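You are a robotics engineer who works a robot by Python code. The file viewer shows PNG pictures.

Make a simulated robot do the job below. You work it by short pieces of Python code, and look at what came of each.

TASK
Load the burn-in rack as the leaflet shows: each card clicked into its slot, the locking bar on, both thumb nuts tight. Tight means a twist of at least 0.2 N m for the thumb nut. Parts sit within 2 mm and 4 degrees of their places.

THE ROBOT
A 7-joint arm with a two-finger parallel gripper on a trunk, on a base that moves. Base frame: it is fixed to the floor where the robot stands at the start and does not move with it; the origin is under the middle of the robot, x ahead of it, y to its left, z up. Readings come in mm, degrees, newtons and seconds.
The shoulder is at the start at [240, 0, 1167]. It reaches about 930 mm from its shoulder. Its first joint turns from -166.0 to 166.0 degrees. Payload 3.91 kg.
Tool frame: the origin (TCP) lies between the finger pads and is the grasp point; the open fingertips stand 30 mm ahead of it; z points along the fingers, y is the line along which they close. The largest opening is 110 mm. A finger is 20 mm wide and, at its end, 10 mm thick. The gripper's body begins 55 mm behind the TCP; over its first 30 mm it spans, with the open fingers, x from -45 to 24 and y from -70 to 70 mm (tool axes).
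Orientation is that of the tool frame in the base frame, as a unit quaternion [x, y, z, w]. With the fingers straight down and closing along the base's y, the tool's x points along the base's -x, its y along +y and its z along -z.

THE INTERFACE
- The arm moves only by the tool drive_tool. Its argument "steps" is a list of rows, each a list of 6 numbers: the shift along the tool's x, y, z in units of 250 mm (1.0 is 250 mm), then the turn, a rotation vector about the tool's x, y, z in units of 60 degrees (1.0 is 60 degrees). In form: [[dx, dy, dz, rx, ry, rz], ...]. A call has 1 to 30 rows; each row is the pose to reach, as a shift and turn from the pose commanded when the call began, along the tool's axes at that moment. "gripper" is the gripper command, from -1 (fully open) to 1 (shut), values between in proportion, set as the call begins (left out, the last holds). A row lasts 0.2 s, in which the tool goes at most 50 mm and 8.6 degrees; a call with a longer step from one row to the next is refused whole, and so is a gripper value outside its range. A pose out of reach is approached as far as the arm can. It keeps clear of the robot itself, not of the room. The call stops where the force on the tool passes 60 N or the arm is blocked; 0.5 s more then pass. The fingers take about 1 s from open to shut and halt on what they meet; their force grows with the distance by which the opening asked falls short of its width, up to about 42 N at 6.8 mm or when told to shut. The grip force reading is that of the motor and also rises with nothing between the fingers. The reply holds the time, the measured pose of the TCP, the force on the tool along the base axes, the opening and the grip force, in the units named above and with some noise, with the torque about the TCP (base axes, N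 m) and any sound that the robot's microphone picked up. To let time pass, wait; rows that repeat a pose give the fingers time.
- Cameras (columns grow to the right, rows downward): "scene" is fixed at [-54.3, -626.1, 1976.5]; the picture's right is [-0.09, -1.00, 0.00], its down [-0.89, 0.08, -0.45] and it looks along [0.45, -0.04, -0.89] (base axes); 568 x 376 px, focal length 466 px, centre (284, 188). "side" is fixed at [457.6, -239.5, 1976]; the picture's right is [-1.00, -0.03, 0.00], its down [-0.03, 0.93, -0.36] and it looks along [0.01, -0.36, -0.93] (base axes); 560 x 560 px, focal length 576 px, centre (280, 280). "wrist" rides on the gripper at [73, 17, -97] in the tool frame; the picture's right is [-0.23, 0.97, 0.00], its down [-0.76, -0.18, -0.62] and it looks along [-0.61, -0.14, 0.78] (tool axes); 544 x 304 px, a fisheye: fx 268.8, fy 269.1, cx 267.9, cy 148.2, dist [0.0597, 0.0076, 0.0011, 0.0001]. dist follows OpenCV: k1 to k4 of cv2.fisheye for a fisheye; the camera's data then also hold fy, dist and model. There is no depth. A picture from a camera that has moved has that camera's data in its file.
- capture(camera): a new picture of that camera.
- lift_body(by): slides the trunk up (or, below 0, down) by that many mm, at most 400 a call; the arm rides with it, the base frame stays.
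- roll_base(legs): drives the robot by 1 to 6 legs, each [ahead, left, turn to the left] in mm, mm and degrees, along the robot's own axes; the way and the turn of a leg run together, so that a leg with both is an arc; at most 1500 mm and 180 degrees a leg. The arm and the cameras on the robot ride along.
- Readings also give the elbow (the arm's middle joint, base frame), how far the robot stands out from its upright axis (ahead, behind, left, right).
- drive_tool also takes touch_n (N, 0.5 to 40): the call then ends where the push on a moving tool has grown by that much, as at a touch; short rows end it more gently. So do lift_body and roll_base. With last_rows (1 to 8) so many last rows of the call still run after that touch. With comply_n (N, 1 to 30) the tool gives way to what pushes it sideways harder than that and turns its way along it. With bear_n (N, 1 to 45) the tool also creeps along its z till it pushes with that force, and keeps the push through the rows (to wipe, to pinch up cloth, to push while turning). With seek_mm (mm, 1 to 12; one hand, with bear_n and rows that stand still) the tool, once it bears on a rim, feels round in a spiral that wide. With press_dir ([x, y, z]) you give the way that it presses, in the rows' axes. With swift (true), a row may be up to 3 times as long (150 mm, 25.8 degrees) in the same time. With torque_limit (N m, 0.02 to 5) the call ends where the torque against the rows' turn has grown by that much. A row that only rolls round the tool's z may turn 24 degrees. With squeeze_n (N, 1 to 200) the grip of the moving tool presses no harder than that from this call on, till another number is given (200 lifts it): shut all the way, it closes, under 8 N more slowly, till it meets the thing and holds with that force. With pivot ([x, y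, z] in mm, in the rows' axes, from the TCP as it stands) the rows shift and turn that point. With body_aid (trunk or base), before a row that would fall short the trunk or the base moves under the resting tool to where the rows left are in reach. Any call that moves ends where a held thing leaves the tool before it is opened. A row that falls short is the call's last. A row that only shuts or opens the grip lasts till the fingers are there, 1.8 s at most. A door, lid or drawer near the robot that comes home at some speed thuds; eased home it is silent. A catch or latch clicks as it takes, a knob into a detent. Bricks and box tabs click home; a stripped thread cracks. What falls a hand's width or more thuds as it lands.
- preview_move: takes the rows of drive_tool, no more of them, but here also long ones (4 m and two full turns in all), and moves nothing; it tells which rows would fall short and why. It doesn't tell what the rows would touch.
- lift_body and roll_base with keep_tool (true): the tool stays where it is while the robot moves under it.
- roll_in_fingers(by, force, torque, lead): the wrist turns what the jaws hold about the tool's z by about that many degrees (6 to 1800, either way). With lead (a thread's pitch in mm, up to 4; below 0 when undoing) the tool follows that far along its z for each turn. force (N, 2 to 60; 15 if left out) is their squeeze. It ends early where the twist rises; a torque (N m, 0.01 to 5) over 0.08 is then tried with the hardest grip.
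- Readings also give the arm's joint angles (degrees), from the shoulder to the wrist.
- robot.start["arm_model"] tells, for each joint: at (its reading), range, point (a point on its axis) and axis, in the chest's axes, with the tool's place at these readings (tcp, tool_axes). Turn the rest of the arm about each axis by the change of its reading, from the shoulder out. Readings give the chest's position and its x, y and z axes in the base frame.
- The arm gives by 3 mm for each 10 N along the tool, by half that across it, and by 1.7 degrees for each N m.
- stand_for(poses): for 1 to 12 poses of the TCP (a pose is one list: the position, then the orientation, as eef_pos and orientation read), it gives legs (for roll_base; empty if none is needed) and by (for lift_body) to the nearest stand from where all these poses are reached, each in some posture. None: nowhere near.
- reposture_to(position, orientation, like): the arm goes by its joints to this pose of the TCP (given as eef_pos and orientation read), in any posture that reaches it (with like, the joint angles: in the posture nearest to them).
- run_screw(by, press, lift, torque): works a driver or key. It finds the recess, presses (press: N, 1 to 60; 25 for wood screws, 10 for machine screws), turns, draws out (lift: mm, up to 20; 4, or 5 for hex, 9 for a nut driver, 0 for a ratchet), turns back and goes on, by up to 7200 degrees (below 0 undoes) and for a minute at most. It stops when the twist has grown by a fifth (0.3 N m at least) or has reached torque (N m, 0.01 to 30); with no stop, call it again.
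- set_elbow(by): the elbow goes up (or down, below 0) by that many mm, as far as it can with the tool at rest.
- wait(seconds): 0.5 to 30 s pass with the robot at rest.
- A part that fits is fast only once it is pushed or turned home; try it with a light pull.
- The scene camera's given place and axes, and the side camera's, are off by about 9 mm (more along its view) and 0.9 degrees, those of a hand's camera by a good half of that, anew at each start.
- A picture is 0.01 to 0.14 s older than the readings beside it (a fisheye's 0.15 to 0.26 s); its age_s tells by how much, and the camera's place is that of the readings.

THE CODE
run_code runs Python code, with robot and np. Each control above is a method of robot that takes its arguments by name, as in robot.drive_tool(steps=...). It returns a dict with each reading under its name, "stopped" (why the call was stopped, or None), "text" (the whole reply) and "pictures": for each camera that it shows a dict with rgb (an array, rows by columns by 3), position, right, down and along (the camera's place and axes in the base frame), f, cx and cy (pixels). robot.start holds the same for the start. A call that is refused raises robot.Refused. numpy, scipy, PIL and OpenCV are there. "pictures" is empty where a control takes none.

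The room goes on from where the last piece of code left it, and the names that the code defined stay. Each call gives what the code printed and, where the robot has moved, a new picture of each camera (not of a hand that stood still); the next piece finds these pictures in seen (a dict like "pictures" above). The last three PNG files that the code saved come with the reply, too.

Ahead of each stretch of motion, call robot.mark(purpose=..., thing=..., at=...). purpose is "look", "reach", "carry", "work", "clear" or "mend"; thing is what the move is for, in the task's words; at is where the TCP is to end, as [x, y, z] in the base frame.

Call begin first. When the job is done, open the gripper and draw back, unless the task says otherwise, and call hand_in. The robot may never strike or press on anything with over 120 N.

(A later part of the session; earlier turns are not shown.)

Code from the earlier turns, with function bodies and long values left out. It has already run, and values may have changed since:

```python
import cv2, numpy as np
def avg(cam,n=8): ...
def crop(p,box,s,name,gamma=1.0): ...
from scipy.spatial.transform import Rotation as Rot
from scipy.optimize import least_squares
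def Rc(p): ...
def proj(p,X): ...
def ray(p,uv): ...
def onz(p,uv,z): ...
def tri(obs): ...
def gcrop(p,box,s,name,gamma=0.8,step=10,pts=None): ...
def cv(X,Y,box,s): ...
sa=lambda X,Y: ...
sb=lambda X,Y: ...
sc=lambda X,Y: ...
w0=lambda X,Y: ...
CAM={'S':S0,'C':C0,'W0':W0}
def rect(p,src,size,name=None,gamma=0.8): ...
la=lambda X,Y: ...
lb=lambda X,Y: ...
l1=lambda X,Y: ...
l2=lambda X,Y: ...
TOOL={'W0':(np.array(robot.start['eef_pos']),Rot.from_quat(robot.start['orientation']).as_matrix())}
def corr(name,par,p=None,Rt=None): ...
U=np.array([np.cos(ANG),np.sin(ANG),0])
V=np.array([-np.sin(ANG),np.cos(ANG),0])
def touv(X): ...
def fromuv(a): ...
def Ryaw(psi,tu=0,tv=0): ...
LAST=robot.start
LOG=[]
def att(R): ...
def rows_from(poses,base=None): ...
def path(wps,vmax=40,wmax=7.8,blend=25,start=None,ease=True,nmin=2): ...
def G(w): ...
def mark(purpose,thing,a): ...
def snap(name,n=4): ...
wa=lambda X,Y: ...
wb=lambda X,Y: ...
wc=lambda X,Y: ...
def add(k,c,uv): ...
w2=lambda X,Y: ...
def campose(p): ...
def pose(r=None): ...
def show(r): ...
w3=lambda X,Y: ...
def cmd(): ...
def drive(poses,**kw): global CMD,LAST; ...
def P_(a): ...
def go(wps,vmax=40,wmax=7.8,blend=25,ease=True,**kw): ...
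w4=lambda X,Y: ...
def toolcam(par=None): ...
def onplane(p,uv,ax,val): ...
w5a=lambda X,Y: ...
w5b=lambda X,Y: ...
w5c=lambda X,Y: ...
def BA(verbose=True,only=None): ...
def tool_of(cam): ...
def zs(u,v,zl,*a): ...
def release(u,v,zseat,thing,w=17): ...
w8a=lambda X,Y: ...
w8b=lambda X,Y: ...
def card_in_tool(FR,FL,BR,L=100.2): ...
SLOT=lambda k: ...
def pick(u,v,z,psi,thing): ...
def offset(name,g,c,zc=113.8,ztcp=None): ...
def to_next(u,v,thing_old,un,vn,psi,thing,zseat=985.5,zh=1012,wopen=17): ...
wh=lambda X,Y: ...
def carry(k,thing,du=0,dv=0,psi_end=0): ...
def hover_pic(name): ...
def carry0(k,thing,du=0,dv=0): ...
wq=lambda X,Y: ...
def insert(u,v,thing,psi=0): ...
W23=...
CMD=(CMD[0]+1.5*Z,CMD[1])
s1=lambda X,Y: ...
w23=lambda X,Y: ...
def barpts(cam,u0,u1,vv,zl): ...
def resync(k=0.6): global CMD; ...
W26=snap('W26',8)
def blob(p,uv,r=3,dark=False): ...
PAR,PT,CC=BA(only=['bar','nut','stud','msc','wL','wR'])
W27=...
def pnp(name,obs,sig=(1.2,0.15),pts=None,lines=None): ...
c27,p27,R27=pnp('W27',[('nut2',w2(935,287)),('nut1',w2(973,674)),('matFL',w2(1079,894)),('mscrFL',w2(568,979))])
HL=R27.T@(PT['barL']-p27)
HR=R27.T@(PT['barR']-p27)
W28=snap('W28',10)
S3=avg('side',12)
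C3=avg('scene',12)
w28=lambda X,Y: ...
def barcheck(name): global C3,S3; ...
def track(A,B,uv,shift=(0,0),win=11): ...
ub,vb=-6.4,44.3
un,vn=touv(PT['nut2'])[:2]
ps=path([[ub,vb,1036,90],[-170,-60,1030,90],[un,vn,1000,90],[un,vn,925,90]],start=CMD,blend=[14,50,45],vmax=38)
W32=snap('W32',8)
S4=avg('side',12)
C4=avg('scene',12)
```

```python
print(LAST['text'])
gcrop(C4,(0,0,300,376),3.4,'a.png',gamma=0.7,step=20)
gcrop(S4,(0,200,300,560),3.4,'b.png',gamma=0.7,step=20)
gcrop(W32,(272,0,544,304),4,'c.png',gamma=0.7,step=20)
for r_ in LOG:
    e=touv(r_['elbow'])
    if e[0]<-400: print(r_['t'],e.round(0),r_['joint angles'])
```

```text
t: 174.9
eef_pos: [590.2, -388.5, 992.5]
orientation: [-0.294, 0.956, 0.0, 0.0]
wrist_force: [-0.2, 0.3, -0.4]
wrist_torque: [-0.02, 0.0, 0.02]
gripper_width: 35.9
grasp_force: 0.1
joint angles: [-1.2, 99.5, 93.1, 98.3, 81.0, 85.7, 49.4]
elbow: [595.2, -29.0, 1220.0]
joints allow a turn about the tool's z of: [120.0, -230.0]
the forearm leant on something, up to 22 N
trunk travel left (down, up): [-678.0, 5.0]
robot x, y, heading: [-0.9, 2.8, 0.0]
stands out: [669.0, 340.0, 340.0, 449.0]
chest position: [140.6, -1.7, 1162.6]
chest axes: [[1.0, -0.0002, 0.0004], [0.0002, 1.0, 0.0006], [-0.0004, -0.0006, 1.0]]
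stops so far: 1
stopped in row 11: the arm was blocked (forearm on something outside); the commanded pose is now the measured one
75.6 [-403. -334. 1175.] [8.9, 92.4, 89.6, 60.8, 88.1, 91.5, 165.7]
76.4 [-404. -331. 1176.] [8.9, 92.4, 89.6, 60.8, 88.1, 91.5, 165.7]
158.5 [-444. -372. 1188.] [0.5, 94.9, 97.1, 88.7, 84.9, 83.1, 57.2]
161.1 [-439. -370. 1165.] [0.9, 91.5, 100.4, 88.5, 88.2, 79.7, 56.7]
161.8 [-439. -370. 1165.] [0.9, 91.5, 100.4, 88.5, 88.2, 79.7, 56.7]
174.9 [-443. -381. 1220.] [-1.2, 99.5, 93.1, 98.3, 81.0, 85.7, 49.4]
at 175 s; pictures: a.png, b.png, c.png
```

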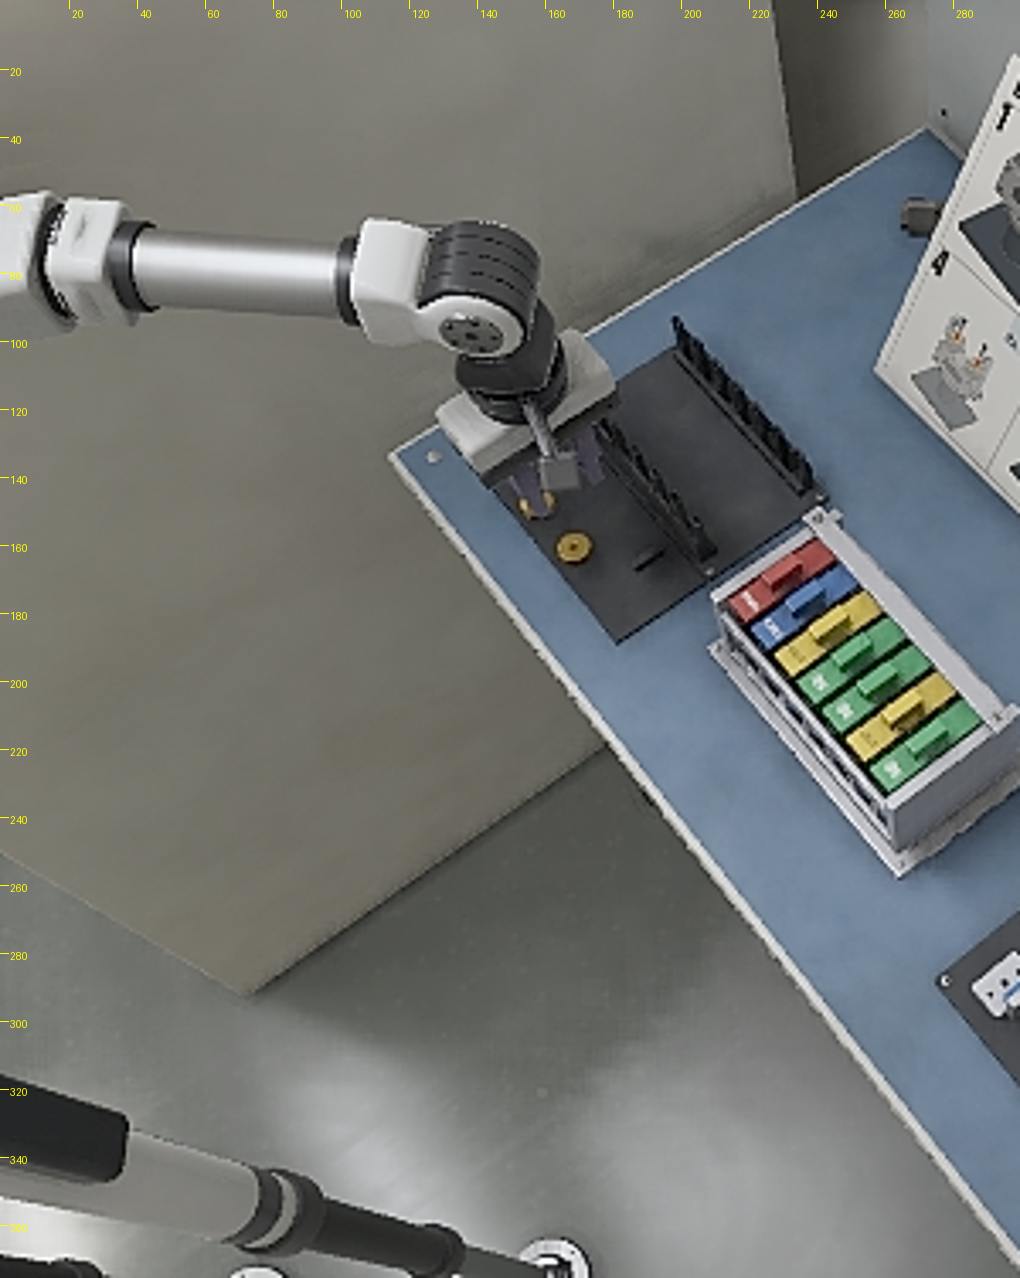

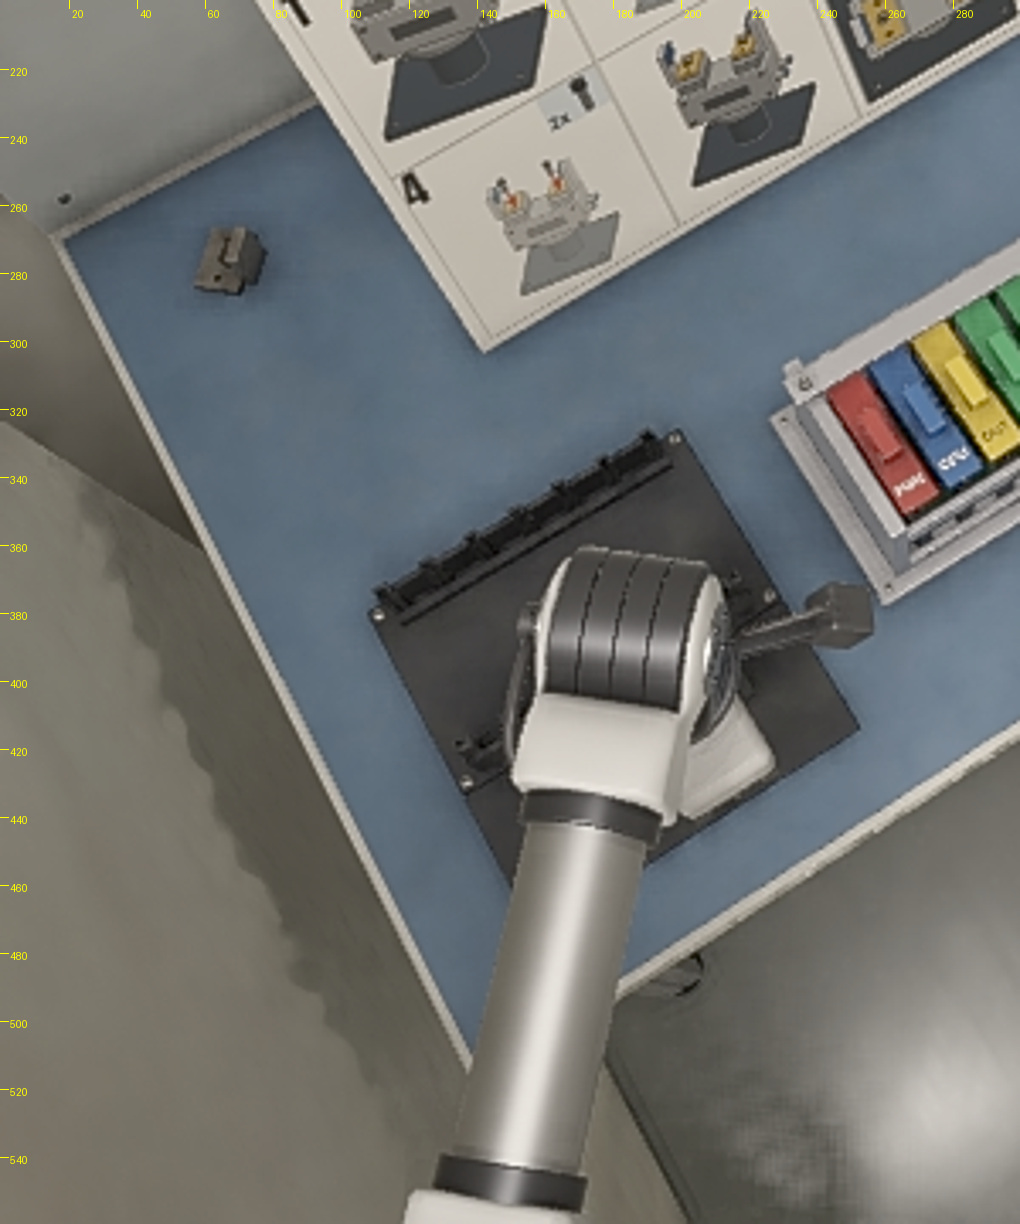

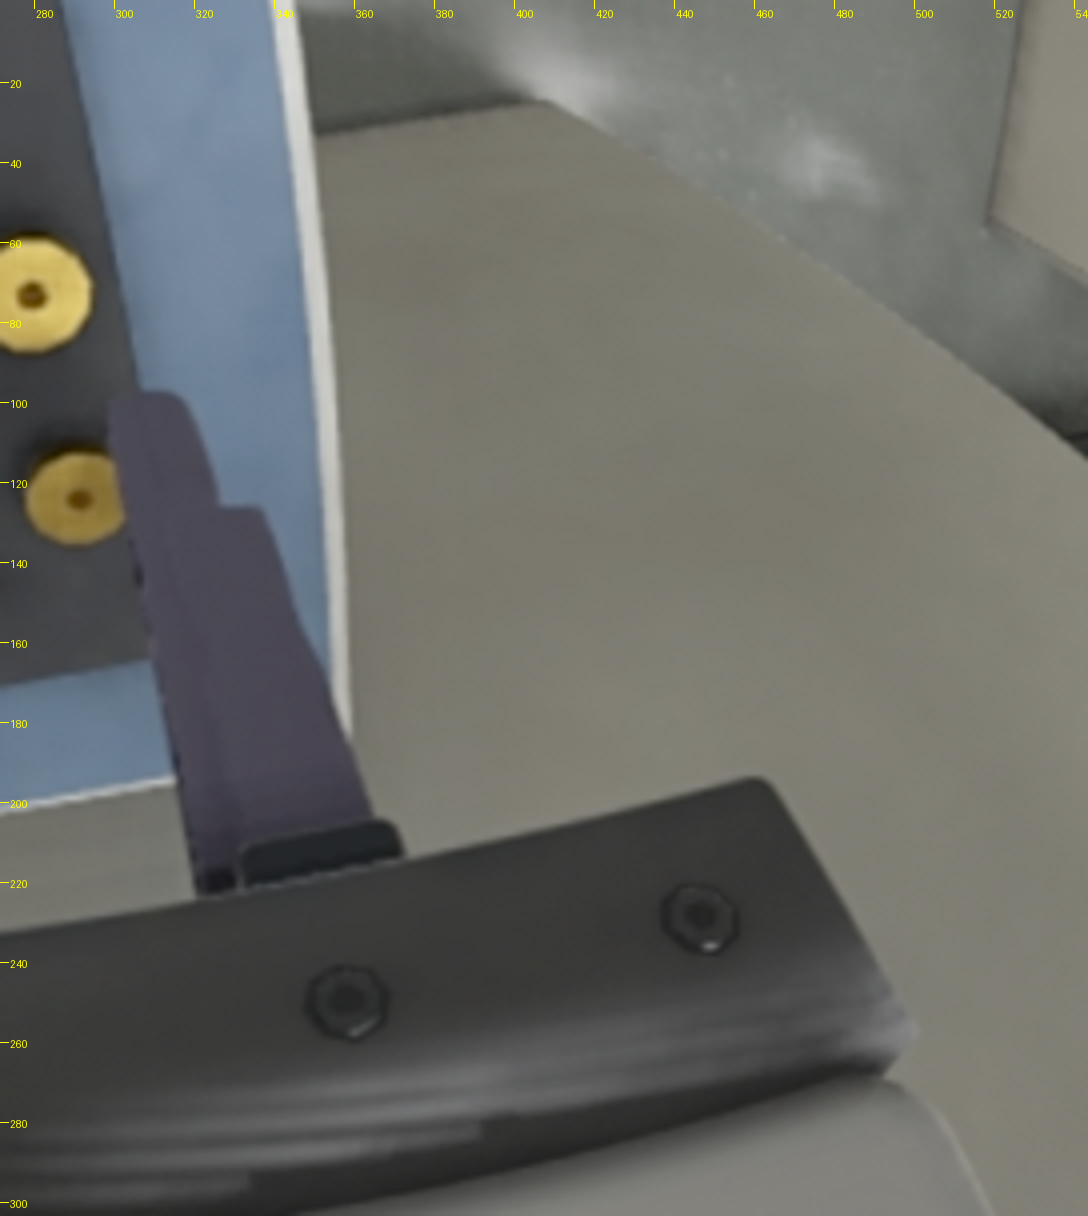

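```python
for uv in [(72,292),(177,218.5)]: print('partition floor (scene)',touv(onz(CC['C'],uv,0)).round(0))
for uv in [(177,508),(203,559)]: print('partition floor (side)',touv(onz(CC['S'],uv,0)).round(0))
c32=corr('W32',PAR)
for uv in [(351,33),(407,24),(518,54)]: print('floor (wrist)',touv(onz(c32,uv,0)).round(0),onz(c32,uv,0).round(0))
for uv in [(385,533),(475,540)]: print('pole feet',onz(CC['S'],uv,0).round(0),touv(onz(CC['S'],uv,0)).round(0))
for uv in [(141,518),(17,268),(545,283)]: print('bench corner',touv(onz(CC['S'],uv,852)).round(0))
print('base',touv([0,0,0]).round(0),'shoulder',touv([240,0,1163]).round(0))
AM=robot.start['arm_model']; q0=np.array(AM['at'])
def fk(q,chest):
    pts=np.array(AM['point'],float); ax=np.array(AM['axis'],float); tcp=np.array(AM['tcp'],float); Rt=np.array(AM['tool_axes'],float).T
    for i in range(7):
        Ri=Rot.from_rotvec(ax[i]/np.linalg.norm(ax[i])*np.radians(q[i]-q0[i])).as_matrix(); o=pts[i].copy()
        pts[i+1:]=(pts[i+1:]-o)@Ri.T+o; ax[i+1:]=ax[i+1:]@Ri.T; tcp=Ri@(tcp-o)+o; Rt=Ri@Rt
    return pts+chest,tcp+chest,Rt
ch=np.array(LAST['chest position']); q=np.array(LAST['joint angles'])
pts,tcp,Rt=fk(q,ch); print(pts.round(0),tcp.round(1),LAST['eef_pos'])
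def ik(p,R,q3,qi,chest):
    def f(x):
        qq=np.r_[x[:2],q3,x[2:]]; _,t,Rr=fk(qq,chest); return np.r_[t-p,300*Rot.from_matrix(Rr@R.T).as_rotvec()]
    s=least_squares(f,np.r_[qi[:2],qi[3:]]); return np.r_[s.x[:2],q3,s.x[2:]],np.abs(s.fun).max()
for tgt in [[-235,-86,993],[-248.5,-94,890],[-302.6,-93.7,890],[-302.6,-93.7,1030],[-94.7,45.7,1000],[111,45,1000]]:
    print(tgt); 
    for rng in (np.arange(95,150,10),np.arange(85,30,-10)):
      qi=q.copy()
      for q3 in rng:
        qi,e=ik(fromuv(tgt),Ryaw(90),q3,qi,ch); print('   ',qi.round(0),round(e,1),'elbow',touv(fk(qi,ch)[0][3]).round(0))
```

```text
partition floor (scene) [-506. -637.    0.]
partition floor (scene) [-504. -104.    0.]
partition floor (side) [-492. -111.    0.]
partition floor (side) [-495. -284.    0.]
floor (wrist) [-498. -381.    0.] [641.   3.   0.]
floor (wrist) [-497. -633.    0.] [498. 210.   0.]
floor (wrist) [ -716. -1314.     0.] [294. 896.   0.]
pole feet [ 123. -171.    0.] [  27. -530.    0.]
pole feet [-159. -160.    0.] [ 254. -699.    0.]
bench corner [-432. -163.  852.]
bench corner [-426.  419.  852.]
bench corner [ 500. -215.  852.]
base [  32. -741.    0.] shoulder [-166. -605. 1163.]
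[[ 241.   -2. 1263.]
 [ 241.   -2. 1163.]
 [ 347.    1. 1180.]
 [ 597.  -30. 1220.]
 [ 618. -148. 1217.]
 [ 591. -391. 1198.]
 [ 591. -390. 1128.]] [ 590.6 -390.2  993.1] [590.2, -388.5, 992.5]
[-235, -86, 993]
    [ -1. 102.  95.  99.  79.  83.  49.] 0.0 elbow [-442. -381. 1233.]
    [  1. 112. 105.  99.  69.  73.  52.] 0.0 elbow [-421. -382. 1292.]
    [  4. 121. 115.  99.  59.  64.  57.] 0.0 elbow [-391. -381. 1338.]
    [  9. 129. 125.  99.  49.  58.  63.] 0.0 elbow [-357. -379. 1372.]
    [ 15. 134. 135.  99.  40.  53.  69.] 0.0 elbow [-324. -376. 1395.]
    [ 22. 138. 145.  99.  31.  49.  75.] 0.0 elbow [-294. -373. 1410.]
    [-1. 90. 85. 99. 89. 95. 48.] 0.0 elbow [-448. -377. 1167.]
    [  1.  79.  75.  99.  99. 106.  49.] 0.0 elbow [-436. -371. 1103.]
    [  4.  69.  65.  99. 109. 116.  52.] 0.0 elbow [-412. -364. 1049.]
    [  9.  61.  55.  99. 119. 125.  56.] 0.0 elbow [-380. -357. 1007.]
    [ 15.  55.  45.  99. 129. 131.  62.] 0.0 elbow [-346. -350.  978.]
    [ 22.  51.  35.  99. 140. 136.  69.] 0.0 elbow [-312. -344.  957.]
[-248.5, -94, 890]
    [-4. 84. 95. 99. 96. 86. 50.] 0.0 elbow [-455. -390. 1124.]
    [ -2.  96. 105.  99.  86.  74.  49.] 0.0 elbow [-449. -380. 1190.]
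    [  2. 106. 115.  99.  77.  64.  51.] 0.0 elbow [-427. -369. 1248.]
    [  7. 114. 125.  99.  66.  54.  54.] 0.0 elbow [-397. -358. 1293.]
    [ 13. 121. 135.  99.  56.  47.  60.] 0.0 elbow [-363. -348. 1326.]
    [ 20. 126. 145.  99.  45.  41.  66.] 0.0 elbow [-328. -339. 1349.]
    [ -4.  73.  85.  99. 106.  97.  52.] 0.0 elbow [-443. -397. 1058.]
    [ -2.  62.  75.  99. 117. 107.  56.] 0.0 elbow [-418. -400. 1002.]
    [  2.  53.  65.  99. 126. 115.  61.] 0.0 elbow [-385. -400.  959.]
    [  7.  46.  55.  99. 136. 121.  67.] 0.0 elbow [-351. -399.  929.]
    [ 13.  41.  45.  99. 145. 126.  73.] 0.0 elbow [-319. -396.  909.]
    [ 20.  38.  35.  99. 153. 128.  79.] 0.0 elbow [-290. -393.  896.]
[-302.6, -93.7, 890]
    [-8. 85. 95. 97. 96. 86. 57.] 0.0 elbow [-471. -413. 1126.]
    [ -6.  96. 105.  97.  86.  75.  56.] 0.0 elbow [-465. -403. 1189.]
    [ -2. 105. 115.  97.  76.  64.  58.] 0.0 elbow [-446. -390. 1244.]
    [  3. 113. 125.  97.  66.  55.  62.] 0.0 elbow [-419. -377. 1288.]
    [  8. 120. 135.  97.  55.  48.  67.] 0.0 elbow [-387. -364. 1320.]
    [ 15. 124. 145.  97.  44.  43.  73.] 0.0 elbow [-354. -352. 1342.]
    [ -8.  73.  85.  96. 106.  97.  59.] 0.0 elbow [-460. -418. 1063.]
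    [ -6.  63.  75.  96. 116. 106.  63.] 0.0 elbow [-436. -419. 1009.]
    [ -2.  55.  65.  96. 126. 114.  67.] 0.0 elbow [-405. -416.  967.]
    [  3.  48.  55.  96. 135. 120.  73.] 0.0 elbow [-373. -411.  937.]
    [  8.  43.  45.  96. 144. 124.  79.] 0.0 elbow [-342. -406.  916.]
    [ 15.  39.  35.  96. 153. 127.  85.] 0.0 elbow [-313. -400.  903.]
[-302.6, -93.7, 1030]
    [ -8. 107.  95.  96.  73.  83.  59.] 0.0 elbow [-458. -419. 1267.]
    [ -6. 117. 105.  96.  63.  74.  63.] 0.0 elbow [-434. -420. 1320.]
    [ -2. 126. 115.  96.  53.  66.  68.] 0.0 elbow [-403. -417. 1362.]
    [  3. 133. 125.  96.  44.  60.  74.] 0.0 elbow [-371. -413. 1391.]
    [  8. 138. 135.  96.  35.  56.  79.] 0.0 elbow [-340. -407. 1411.]
    [ 15. 141. 145.  96.  27.  53.  85.] 0.0 elbow [-312. -402. 1425.]
    [-8. 96. 85. 96. 83. 94. 57.] 0.0 elbow [-470. -413. 1204.]
    [ -6.  85.  75.  96.  93. 105.  56.] 0.0 elbow [-466. -403. 1141.]
    [ -2.  75.  65.  96. 103. 116.  58.] 0.0 elbow [-447. -390. 1086.]
    [  3.  67.  55.  96. 113. 125.  61.] 0.0 elbow [-420. -376. 1042.]
    [  8.  61.  45.  96. 124. 132.  66.] 0.0 elbow [-388. -363. 1009.]
    [ 15.  56.  35.  96. 135. 138.  73.] 0.0 elbow [-355. -351.  986.]
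[-94.7, 45.7, 1000]
    [31. 97. 95. 62. 81. 89. 53.] 0.0 elbow [-282. -264. 1205.]
    [ 32. 103. 105.  62.  71.  83.  55.] 0.0 elbow [-275. -266. 1235.]
    [ 34. 108. 115.  62.  61.  78.  57.] 0.0 elbow [-263. -269. 1262.]
    [ 37. 113. 125.  62.  52.  74.  60.] 0.0 elbow [-247. -273. 1285.]
    [ 41. 117. 135.  62.  42.  70.  64.] 0.0 elbow [-228. -276. 1303.]
    [ 45. 120. 145.  62.  33.  67.  68.] 0.0 elbow [-207. -279. 1317.]
    [31. 91. 85. 62. 91. 95. 53.] 0.0 elbow [-283. -261. 1174.]
    [ 32.  85.  75.  62. 101. 101.  54.] 0.0 elbow [-278. -260. 1143.]
    [ 34.  80.  65.  62. 111. 107.  55.] 0.0 elbow [-267. -259. 1115.]
    [ 37.  75.  55.  62. 122. 112.  58.] 0.0 elbow [-251. -259. 1090.]
    [ 41.  71.  45.  62. 132. 116.  61.] 0.0 elbow [-232. -260. 1070.]
    [ 45.  68.  35.  62. 142. 119.  66.] 0.0 elbow [-211. -261. 1053.]
[111, 45, 1000]
    [61. 95. 95. 36. 83. 91. 49.] 0.0 elbow [ -99. -249. 1193.]
    [ 61.  98. 105.  36.  73.  88.  50.] 0.0 elbow [ -97. -251. 1207.]
    [ 62. 101. 115.  36.  63.  85.  51.] 0.0 elbow [ -92. -254. 1220.]
    [ 64. 104. 125.  36.  53.  82.  52.] 0.0 elbow [ -86. -257. 1231.]
    [ 66. 107. 135.  36.  43.  80.  54.] 0.0 elbow [ -78. -261. 1242.]
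    [ 68. 109. 145.  36.  34.  78.  57.] 0.0 elbow [ -68. -266. 1250.]
    [61. 92. 85. 36. 93. 95. 49.] 0.0 elbow [ -99. -248. 1178.]
    [ 61.  89.  75.  36. 103.  98.  49.] 0.0 elbow [ -97. -248. 1164.]
    [ 62.  86.  65.  36. 113. 101.  50.] 0.0 elbow [ -92. -249. 1150.]
    [ 64.  83.  55.  36. 123. 104.  52.] 0.0 elbow [ -85. -251. 1138.]
    [ 66.  80.  45.  36. 133. 106.  54.] 0.0 elbow [ -76. -254. 1128.]
    [ 68.  78.  35.  36. 144. 108.  56.] 0.0 elbow [ -66. -258. 1119.]
at 175 s; pictures: none, as the robot has not moved
```

```python
for sh in (100,140,180):
    print('shift',sh,(sh*U).round(0))
    for tgt in [[-235,-86,993],[-248.5,-94,890],[-302.6,-93.7,890],[-302.6,-93.7,1030],[-94.7,45.7,1000],[111,45,1000]]:
        o=[]
        for q3 in (85,95,105):
            qi,e=ik(fromuv(tgt),Ryaw(90),q3,q,ch+sh*U); o.append(touv(fk(qi,ch+sh*U)[0][3]).round(0).tolist())
        print('  ',tgt,o,qi.round(0))
th=np.radians(np.arange(0,360,8))
ring=lambda c,z:[[c[0]+340*np.cos(t),c[1]+340*np.sin(t),z] for t in th]
Sx=avg('side',4); Cx=avg('scene',4)
gcrop(Sx,(200,260,560,560),3,'a.png',gamma=0.6,step=20,pts=proj(CC['S'],ring(140*U,0)))
gcrop(Cx,(0,150,420,376),3,'b.png',gamma=0.6,step=20,pts=proj(CC['C'],ring(140*U,0)))
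gcrop(W23,(0,0,544,304),2.4,'c.png',gamma=0.7,step=20,pts=proj(corr('W23',PAR),ring(140*U,0)))
```

```text
shift 100 [-83. -56.   0.]
   [-235, -86, 993] [[-376.0, -418.0, 1166.0], [-371.0, -420.0, 1226.0], [-353.0, -418.0, 1281.0]] [ -7. 111. 105.  93.  70.  75.  65.]
   [-248.5, -94, 890] [[-371.0, -433.0, 1069.0], [-381.0, -429.0, 1128.0], [-376.0, -420.0, 1187.0]] [ -9.  95. 105.  93.  85.  75.  63.]
   [-302.6, -93.7, 890] [[-380.0, -447.0, 1076.0], [-388.0, -443.0, 1130.0], [-385.0, -435.0, 1184.0]] [-12.  95. 105.  88.  85.  75.  71.]
   [-302.6, -93.7, 1030] [[-388.0, -443.0, 1199.0], [-379.0, -447.0, 1253.0], [-360.0, -445.0, 1301.0]] [-12. 114. 105.  88.  65.  77.  76.]
   [-94.7, 45.7, 1000] [[-237.0, -285.0, 1174.0], [-236.0, -287.0, 1206.0], [-228.0, -289.0, 1237.0]] [ 23. 103. 105.  63.  71.  83.  63.]
   [111, 45, 1000] [[-104.0, -244.0, 1175.0], [-104.0, -246.0, 1201.0], [-99.0, -249.0, 1226.0]] [ 45. 102. 105.  54.  72.  85.  49.]
shift 140 [-116.  -79.    0.]
   [-235, -86, 993] [[-343.0, -430.0, 1167.0], [-338.0, -432.0, 1223.0], [-322.0, -429.0, 1274.0]] [-10. 109. 105.  90.  70.  76.  70.]
   [-248.5, -94, 890] [[-338.0, -444.0, 1074.0], [-347.0, -440.0, 1129.0], [-343.0, -431.0, 1185.0]] [-11.  95. 105.  90.  85.  75.  69.]
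   [-302.6, -93.7, 890] [[-344.0, -453.0, 1082.0], [-352.0, -450.0, 1132.0], [-349.0, -442.0, 1181.0]] [-13.  94. 105.  84.  84.  76.  77.]
   [-302.6, -93.7, 1030] [[-351.0, -450.0, 1198.0], [-344.0, -453.0, 1246.0], [-327.0, -450.0, 1291.0]] [-13. 112. 105.  83.  66.  79.  81.]
   [-94.7, 45.7, 1000] [[-213.0, -295.0, 1174.0], [-212.0, -296.0, 1205.0], [-205.0, -298.0, 1235.0]] [ 20. 103. 105.  62.  71.  83.  67.]
   [111, 45, 1000] [[-97.0, -249.0, 1175.0], [-97.0, -251.0, 1203.0], [-91.0, -254.0, 1230.0]] [ 39. 102. 105.  58.  72.  84.  51.]
shift 180 [-149. -102.    0.]
   [-235, -86, 993] [[-308.0, -439.0, 1167.0], [-304.0, -441.0, 1219.0], [-289.0, -437.0, 1266.0]] [-11. 108. 105.  86.  70.  77.  76.]
   [-248.5, -94, 890] [[-303.0, -451.0, 1080.0], [-311.0, -448.0, 1131.0], [-308.0, -440.0, 1182.0]] [-13.  95. 105.  85.  84.  75.  75.]
   [-302.6, -93.7, 890] [[-307.0, -455.0, 1089.0], [-313.0, -453.0, 1133.0], [-311.0, -446.0, 1177.0]] [-14.  94. 105.  78.  83.  76.  83.]
   [-302.6, -93.7, 1030] [[-313.0, -453.0, 1196.0], [-306.0, -455.0, 1240.0], [-293.0, -452.0, 1280.0]] [-14. 110. 105.  78.  67.  81.  86.]
   [-94.7, 45.7, 1000] [[-186.0, -303.0, 1174.0], [-185.0, -305.0, 1204.0], [-178.0, -305.0, 1233.0]] [ 17. 103. 105.  60.  71.  84.  71.]
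   [111, 45, 1000] [[-87.0, -256.0, 1174.0], [-86.0, -258.0, 1205.0], [-79.0, -261.0, 1234.0]] [ 35. 103. 105.  61.  71.  84.  53.]
at 175 s; pictures: a.png, b.png, c.png
```

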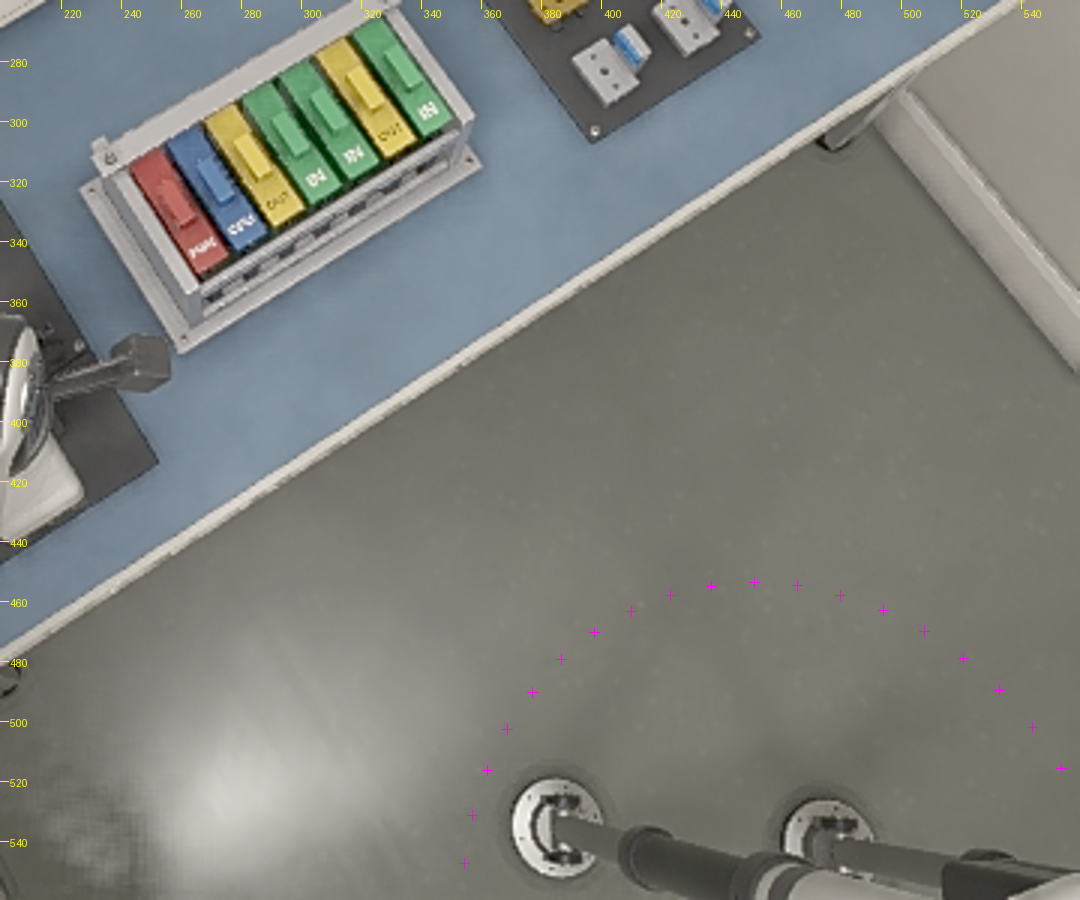

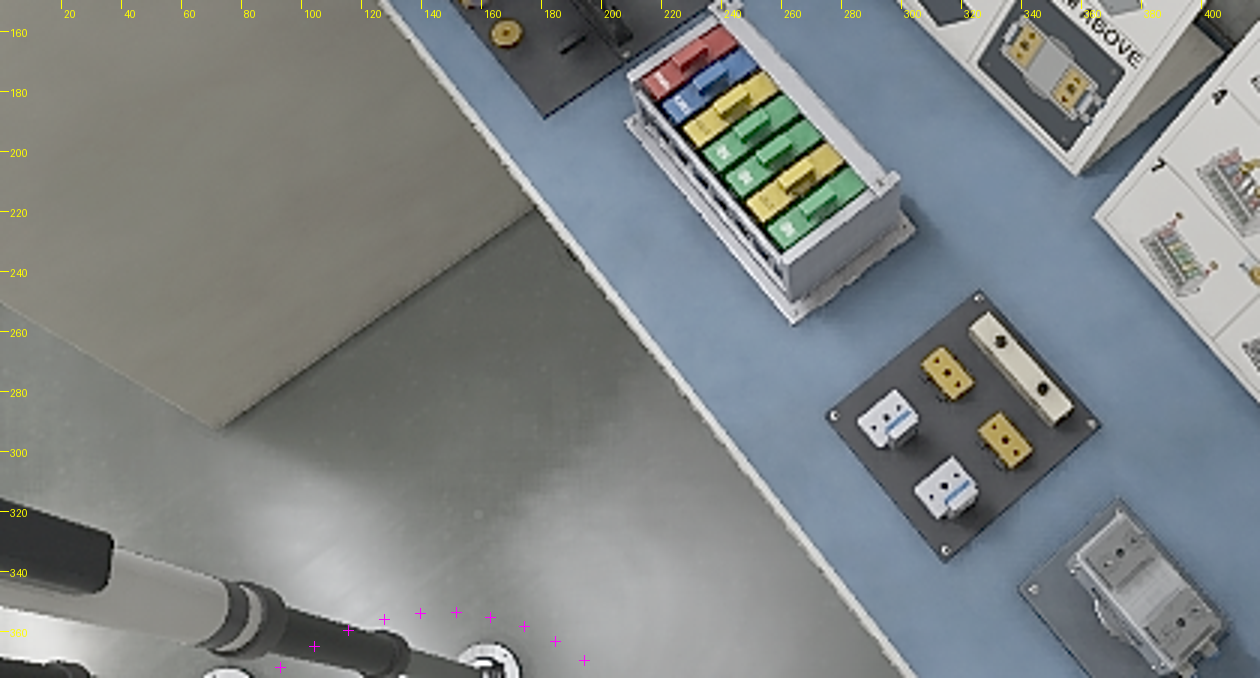

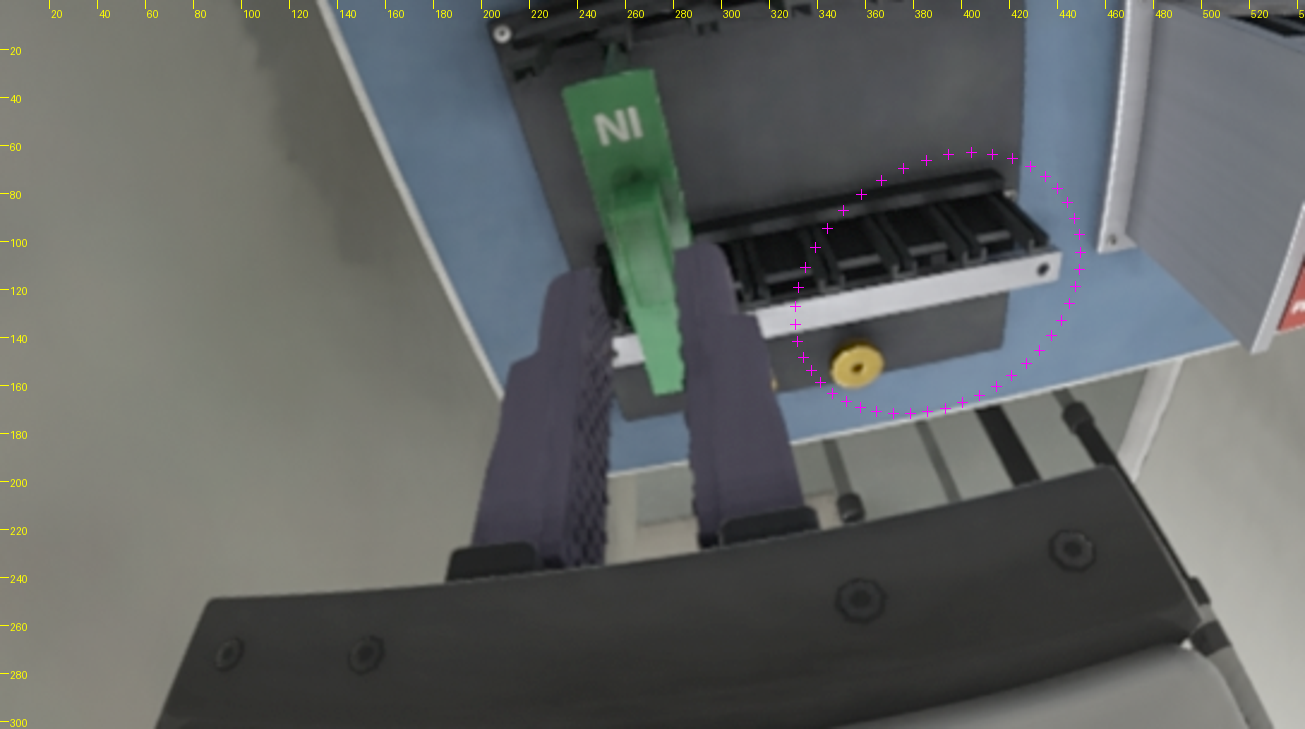

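```python
print('right wall',[touv(onz(CC['S'],uv,0)).round(0) for uv in [(491,303),(559,385)]])
wall=min(touv(onz(CC['S'],uv,0))[0] for uv in [(491,303),(559,385)])
if wall>32+120+340+40:
    robot.mark(purpose='mend',thing='thumb nut',at=[float(x) for x in pose()[0].round(1)])
    d=120*U
    r=robot.roll_base(legs=[[float(d[0]),float(d[1]),0]],keep_tool=True); LAST=r; LOG.append(r); show(r); print(r['text']); print('elbow uv',touv(r['elbow']).round(0))
    W33=snap('W33',8); gcrop(W33,(130,0,420,240),4.5,'a.png',gamma=0.6,pts=proj(corr('W33',PAR),[PT[k] for k in ['nut1','nut2','mscrFL','mscrFR']]))
```

```text
right wall [array([ 810., -118.,    0.]), array([ 813., -476.,    0.])]
t 178.1 uvz [-237.38  -88.32  993.77] [89.99 -0.03  0.06] (read [-236.4  -88.1  993.1] ) F(uvz) [0.3 0.5 0. ] T [-0.02 -0.01 -0.01] w 35.9 g 0.0 stopped None
   joints [-10.2, 98.7, 93.4, 91.5, 81.4, 86.5, 65.1] elbow [498.2, -37.8, 1215.3] chest z 1162.5 ['the forearm leant on something, up to 7 N', 'stops so far: 1']
t: 178.1
eef_pos: [590.3, -386.7, 993.1]
orientation: [-0.295, 0.955, 0.0, 0.001]
wrist_force: [0.0, -0.6, 0.0]
wrist_torque: [0.01, 0.02, -0.01]
gripper_width: 35.9
grasp_force: 0.0
joint angles: [-10.2, 98.7, 93.4, 91.5, 81.4, 86.5, 65.1]
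elbow: [498.2, -37.8, 1215.3]
the forearm leant on something, up to 7 N
trunk travel left (down, up): [-678.0, 5.0]
robot x, y, heading: [-101.4, -64.3, 0.1]
stands out: [741.0, 340.0, 340.0, 381.0]
chest position: [40.4, -67.3, 1162.5]
chest axes: [[1.0, 0.0025, -0.0002], [-0.0025, 1.0, -0.0001], [0.0002, 0.0001, 1.0]]
stops so far: 1
elbow uv [-358. -428. 1215.]
at 178 s; pictures: scene, wrist, side, a.png
```

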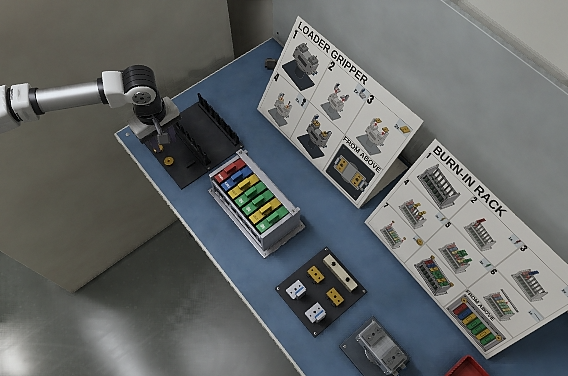

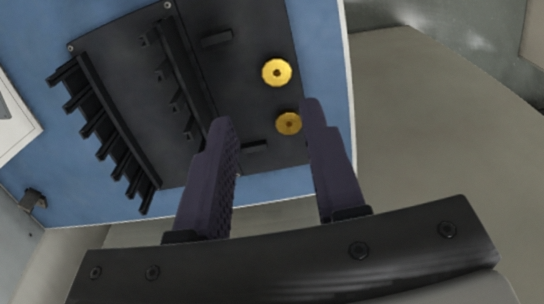

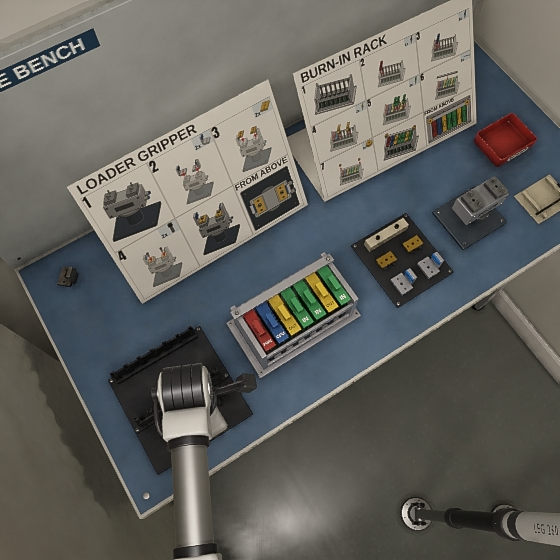

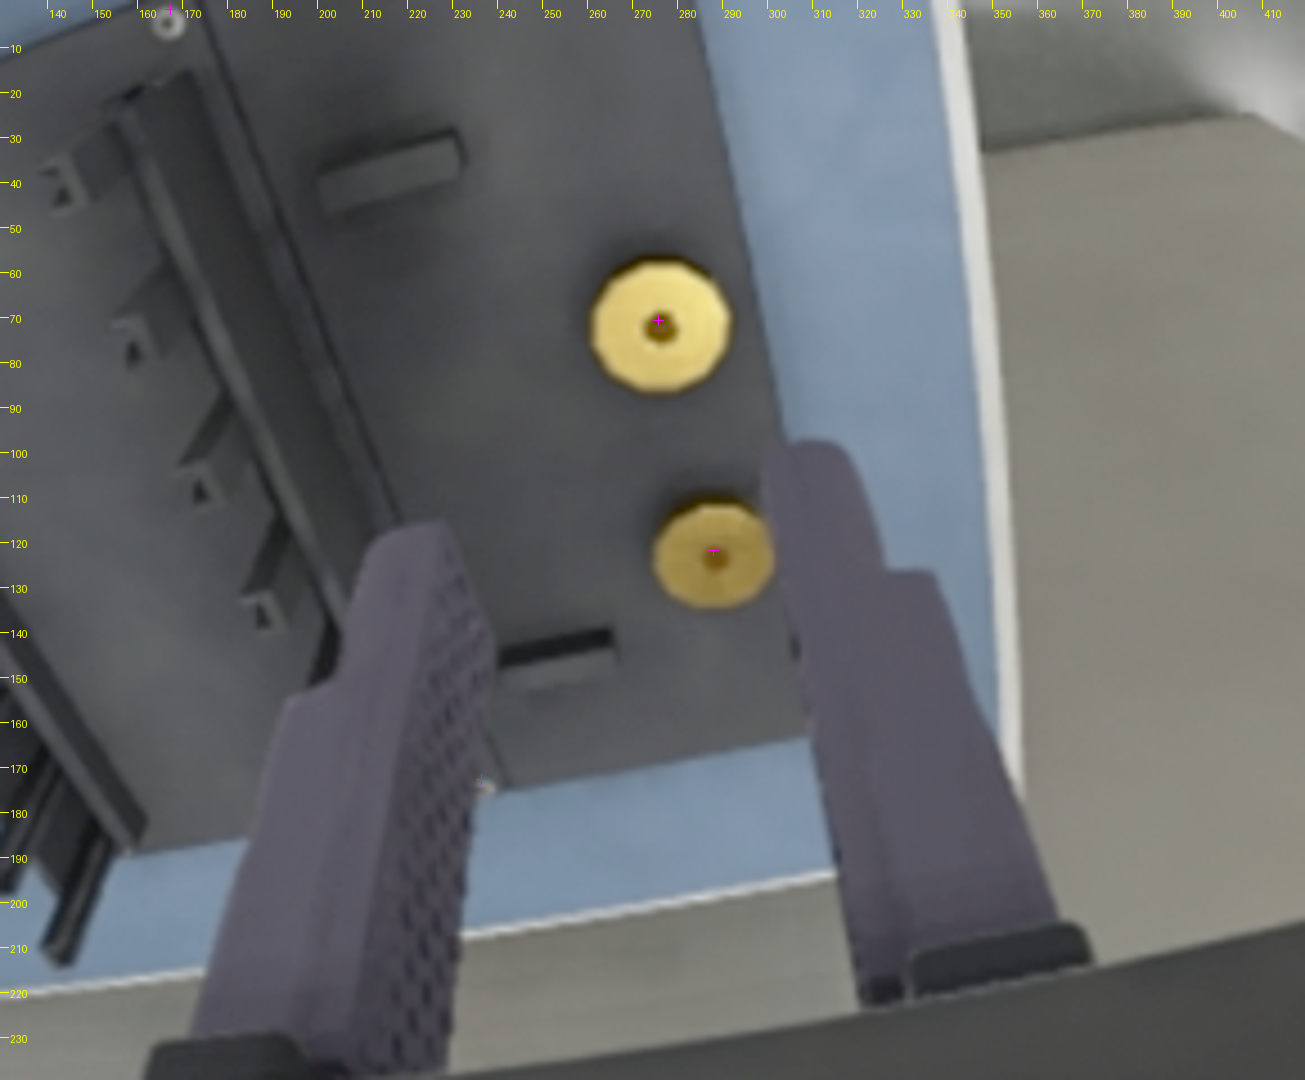

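```python
c33,p33,R33=pnp('W33',[('nut2',w2(660,327)),('nut1',w2(714,557)),('mscrFR',w2(168,22)),('mscrBR',blob(W33,(70,48),4))])
def nutfit(W,cam,ctr,z,thr=None):
    # radial profile of the brass top in its own plane
    img=W['f32']; yel=(img[:,:,0]+img[:,:,1])/2-0.3*img[:,:,2]
    from scipy.ndimage import map_coordinates
    A=np.radians(np.arange(0,360,3)); rs=np.arange(9,17,0.05); out=[]
    for a in A:
        X=np.array([fromuv([ctr[0]+r*np.cos(a),ctr[1]+r*np.sin(a),z]) for r in rs]); uv=proj(cam,X)
        pr=map_coordinates(yel,[uv[:,1],uv[:,0]],order=3); d=-np.gradient(pr); out.append(rs[np.argmax(d)])
    out=np.array(out); M=np.c_[np.ones_like(A),np.cos(A),np.sin(A),np.cos(12*A),np.sin(12*A)]
    co=np.linalg.lstsq(M,out,rcond=None)[0]
    vert=np.degrees(np.arctan2(co[4],co[3]))/12
    print('r',co[0].round(2),'centre',(np.array(ctr[:2])+co[1:3]).round(2),'amp',np.hypot(co[3],co[4]).round(2),'vertex at',round(vert,1)); return vert
for k in ['nut2','nut1']:
    nutfit(W27,c27,touv(PT[k]),869.3); nutfit(W26,CC['W26'],touv(PT[k]),869.3)
```

```text
W33 tool [-236.21  -88.32  992.64] [89.78 -0.2   0.05] res [[-0.4, 0.3], [-0.0, 0.2], [0.0, -0.8], [0.4, -0.0]]
r 12.37 centre [-248.79  -94.13] amp 0.14 vertex at -1.1
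r 12.37 centre [-248.57  -94.07] amp 0.17 vertex at -0.7
r 12.83 centre [-302.86  -93.63] amp 0.08 vertex at 1.4
r 12.62 centre [-302.7   -93.86] amp 0.17 vertex at 0.7
at 178 s; pictures: none, as the robot has not moved
```

```python
CMD=(fromuv([-236.4,-88.2,993.0]),Ryaw(89.9,-0.05,0.05))
un,vn=-248.6,-94.1
mark('reach','thumb nut',[un,vn,905])
r=go([[un,vn,950,105],[un,vn,905,105]],vmax=24,blend=25)
print('elbow uv',touv(r['elbow']).round(0))
W34=snap('W34',8); gcrop(W34,(130,0,420,240),4.5,'a.png',gamma=0.6,pts=proj(corr('W34',PAR),[PT[k] for k in ['nut1','nut2','mscrFL','mscrFR','matFL']]))
```

```text
t 179.7 uvz [-248.91  -92.53  905.16] [104.73  -0.11   0.04] (read [-247.8  -94.1  904.8] ) F(uvz) [-0.5 -0.4 -0.3] T [ 0.02 -0.03 -0.03] w 35.9 g 0.0 stopped None
   joints [-10.5, 92.8, 100.5, 91.0, 87.3, 79.6, 51.1] elbow [499.8, -33.5, 1174.8] chest z 1162.6 ['stops so far: 1']
   cmd [-248.6  -94.1  905.   105.     0.     0. ]
elbow uv [-361. -431. 1175.]
at 180 s; pictures: scene, wrist, side, a.png
```

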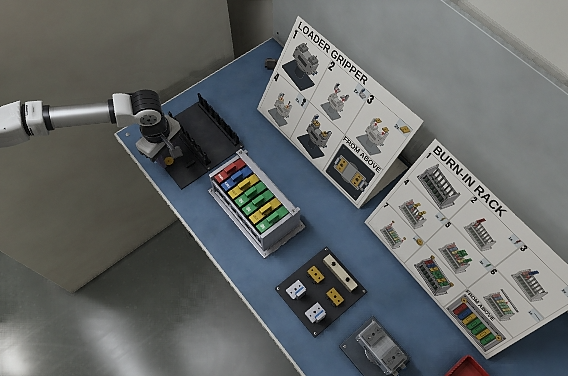

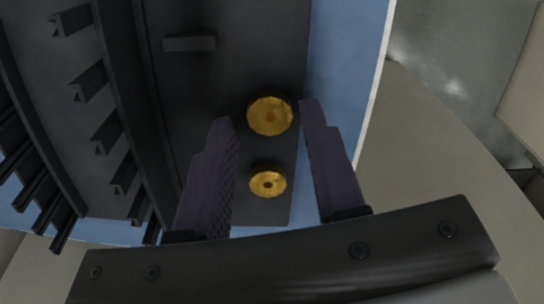

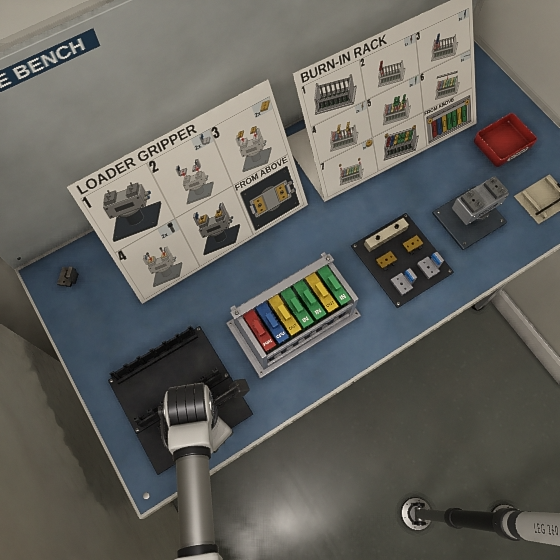

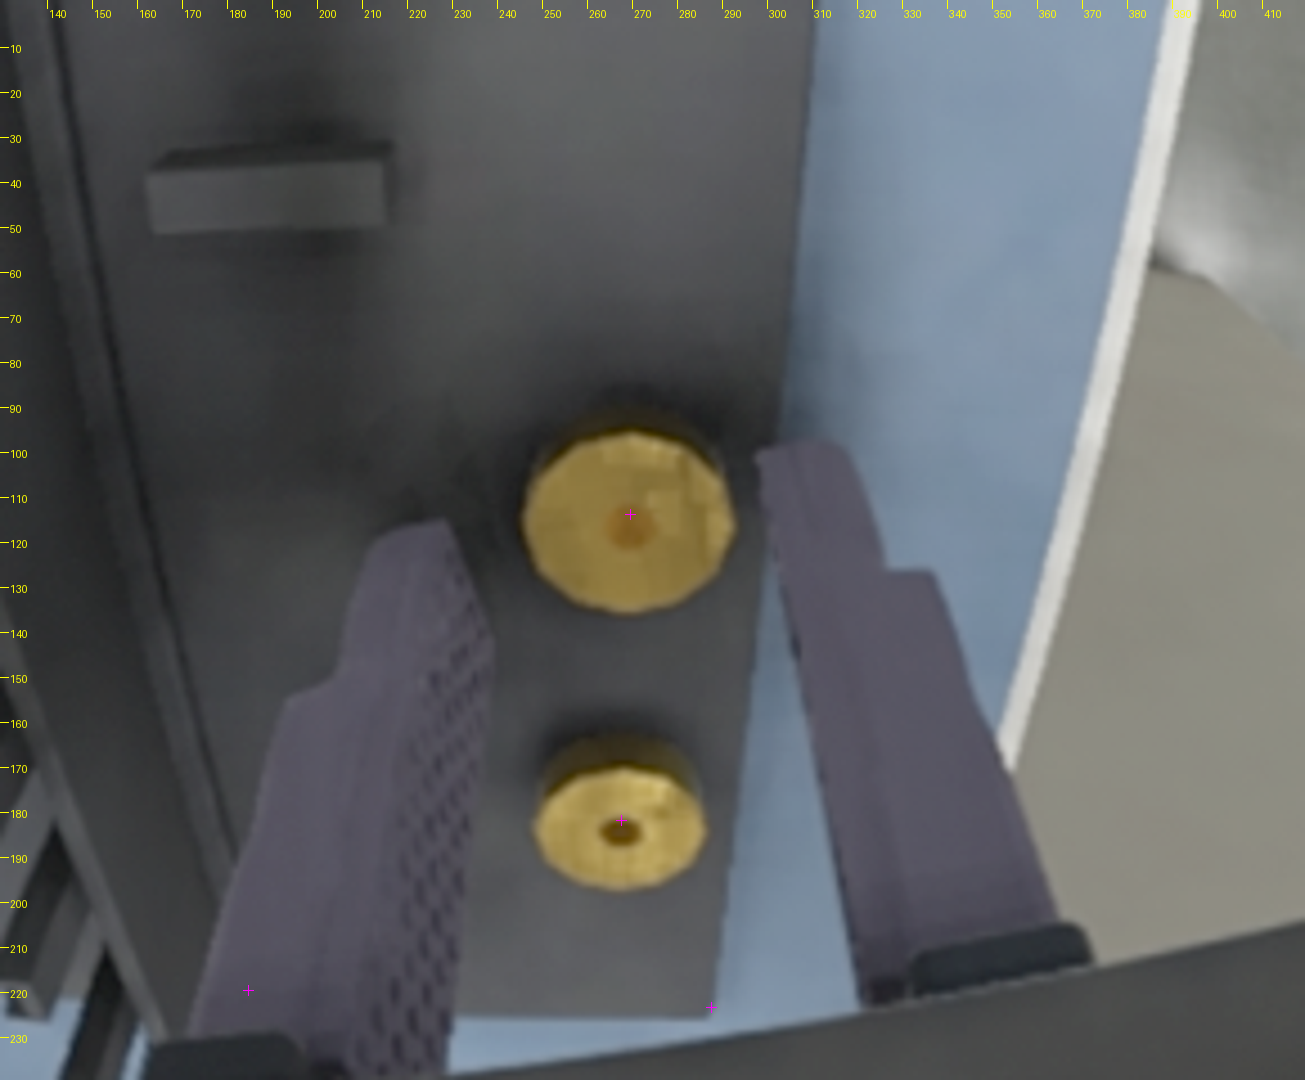

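```python
c34,p34,R34=pnp('W34',[('nut2',w2(629,526)),('nut1',w2(620,832)),('matFL',w2(712,1017))])
print('nut in tool',(R34.T@(PT['nut2']-p34)).round(2))
# side wall of the far nut gives the disc's thickness
for xy in [(620,736),(620,768)]:
    d=ray(c34,w2(*xy)); o=touv(c34['position']); dd=np.array([d@U,d@V,d[2]]); t=(-302.7+12.9-o[0])/dd[0]; print((o+t*dd).round(1))
e=touv(PT['nut2'])-touv(p34)
un,vn=cmd()[:2]+0.7*e[:2]; zg=905+(889.8-touv(p34)[2]); print(un,vn,zg)
mark('reach','thumb nut',[un,vn,zg])
r=drive(zs(un,vn,[901,896.5,893,891,zg],105),touch_n=4)
if not r['stopped']:
    r=drive([CMD],gripper=1)
    W35=snap('W35',8); gcrop(W35,(200,60,350,240),6,'a.png',gamma=0.6)
```

```text
W34 tool [-248.14  -92.66  903.66] [104.71  -0.11  -0.05] res [[0.0, 0.1], [0.1, -0.2], [-0.1, -0.0]]
nut in tool [-0.68  1.19 34.31]
[-289.8  -93.6  861.9]
[-289.8  -93.5  868.9]
-248.82827376247292 -95.07212150074504 891.137389130061
t 180.9 uvz [-247.27  -94.87  892.59] [104.87  -0.11  -0.01] (read [-248.8  -95.9  890.1] ) F(uvz) [0.8 0.8 0.4] T [-0.02  0.01 -0.01] w 35.9 g 0.0 stopped None
   joints [-10.7, 91.9, 101.5, 91.1, 88.3, 78.6, 50.9] elbow [500.3, -32.7, 1168.2] chest z 1162.6 ['stops so far: 1']
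   cmd [-248.83  -95.07  891.14  105.      0.      0.  ]
t 181.7 uvz [-248.91  -95.53  892.26] [105.32  -0.17   0.12] (read [-248.8  -96.   890.1] ) F(uvz) [ 0.6  0.5 -0.3] T [-0.01 -0.03 -0.03] w 23.2 g 42.4 stopped None
   joints [-10.7, 91.9, 101.5, 91.1, 88.3, 78.6, 50.4] elbow [500.3, -32.7, 1168.2] chest z 1162.6 ['mean force: [0.13, 0.17, 0.21]', 'stops so far: 1']
   cmd [-248.83  -95.07  891.14  105.      0.      0.  ]
at 182 s; pictures: scene, wrist, side, a.png
```

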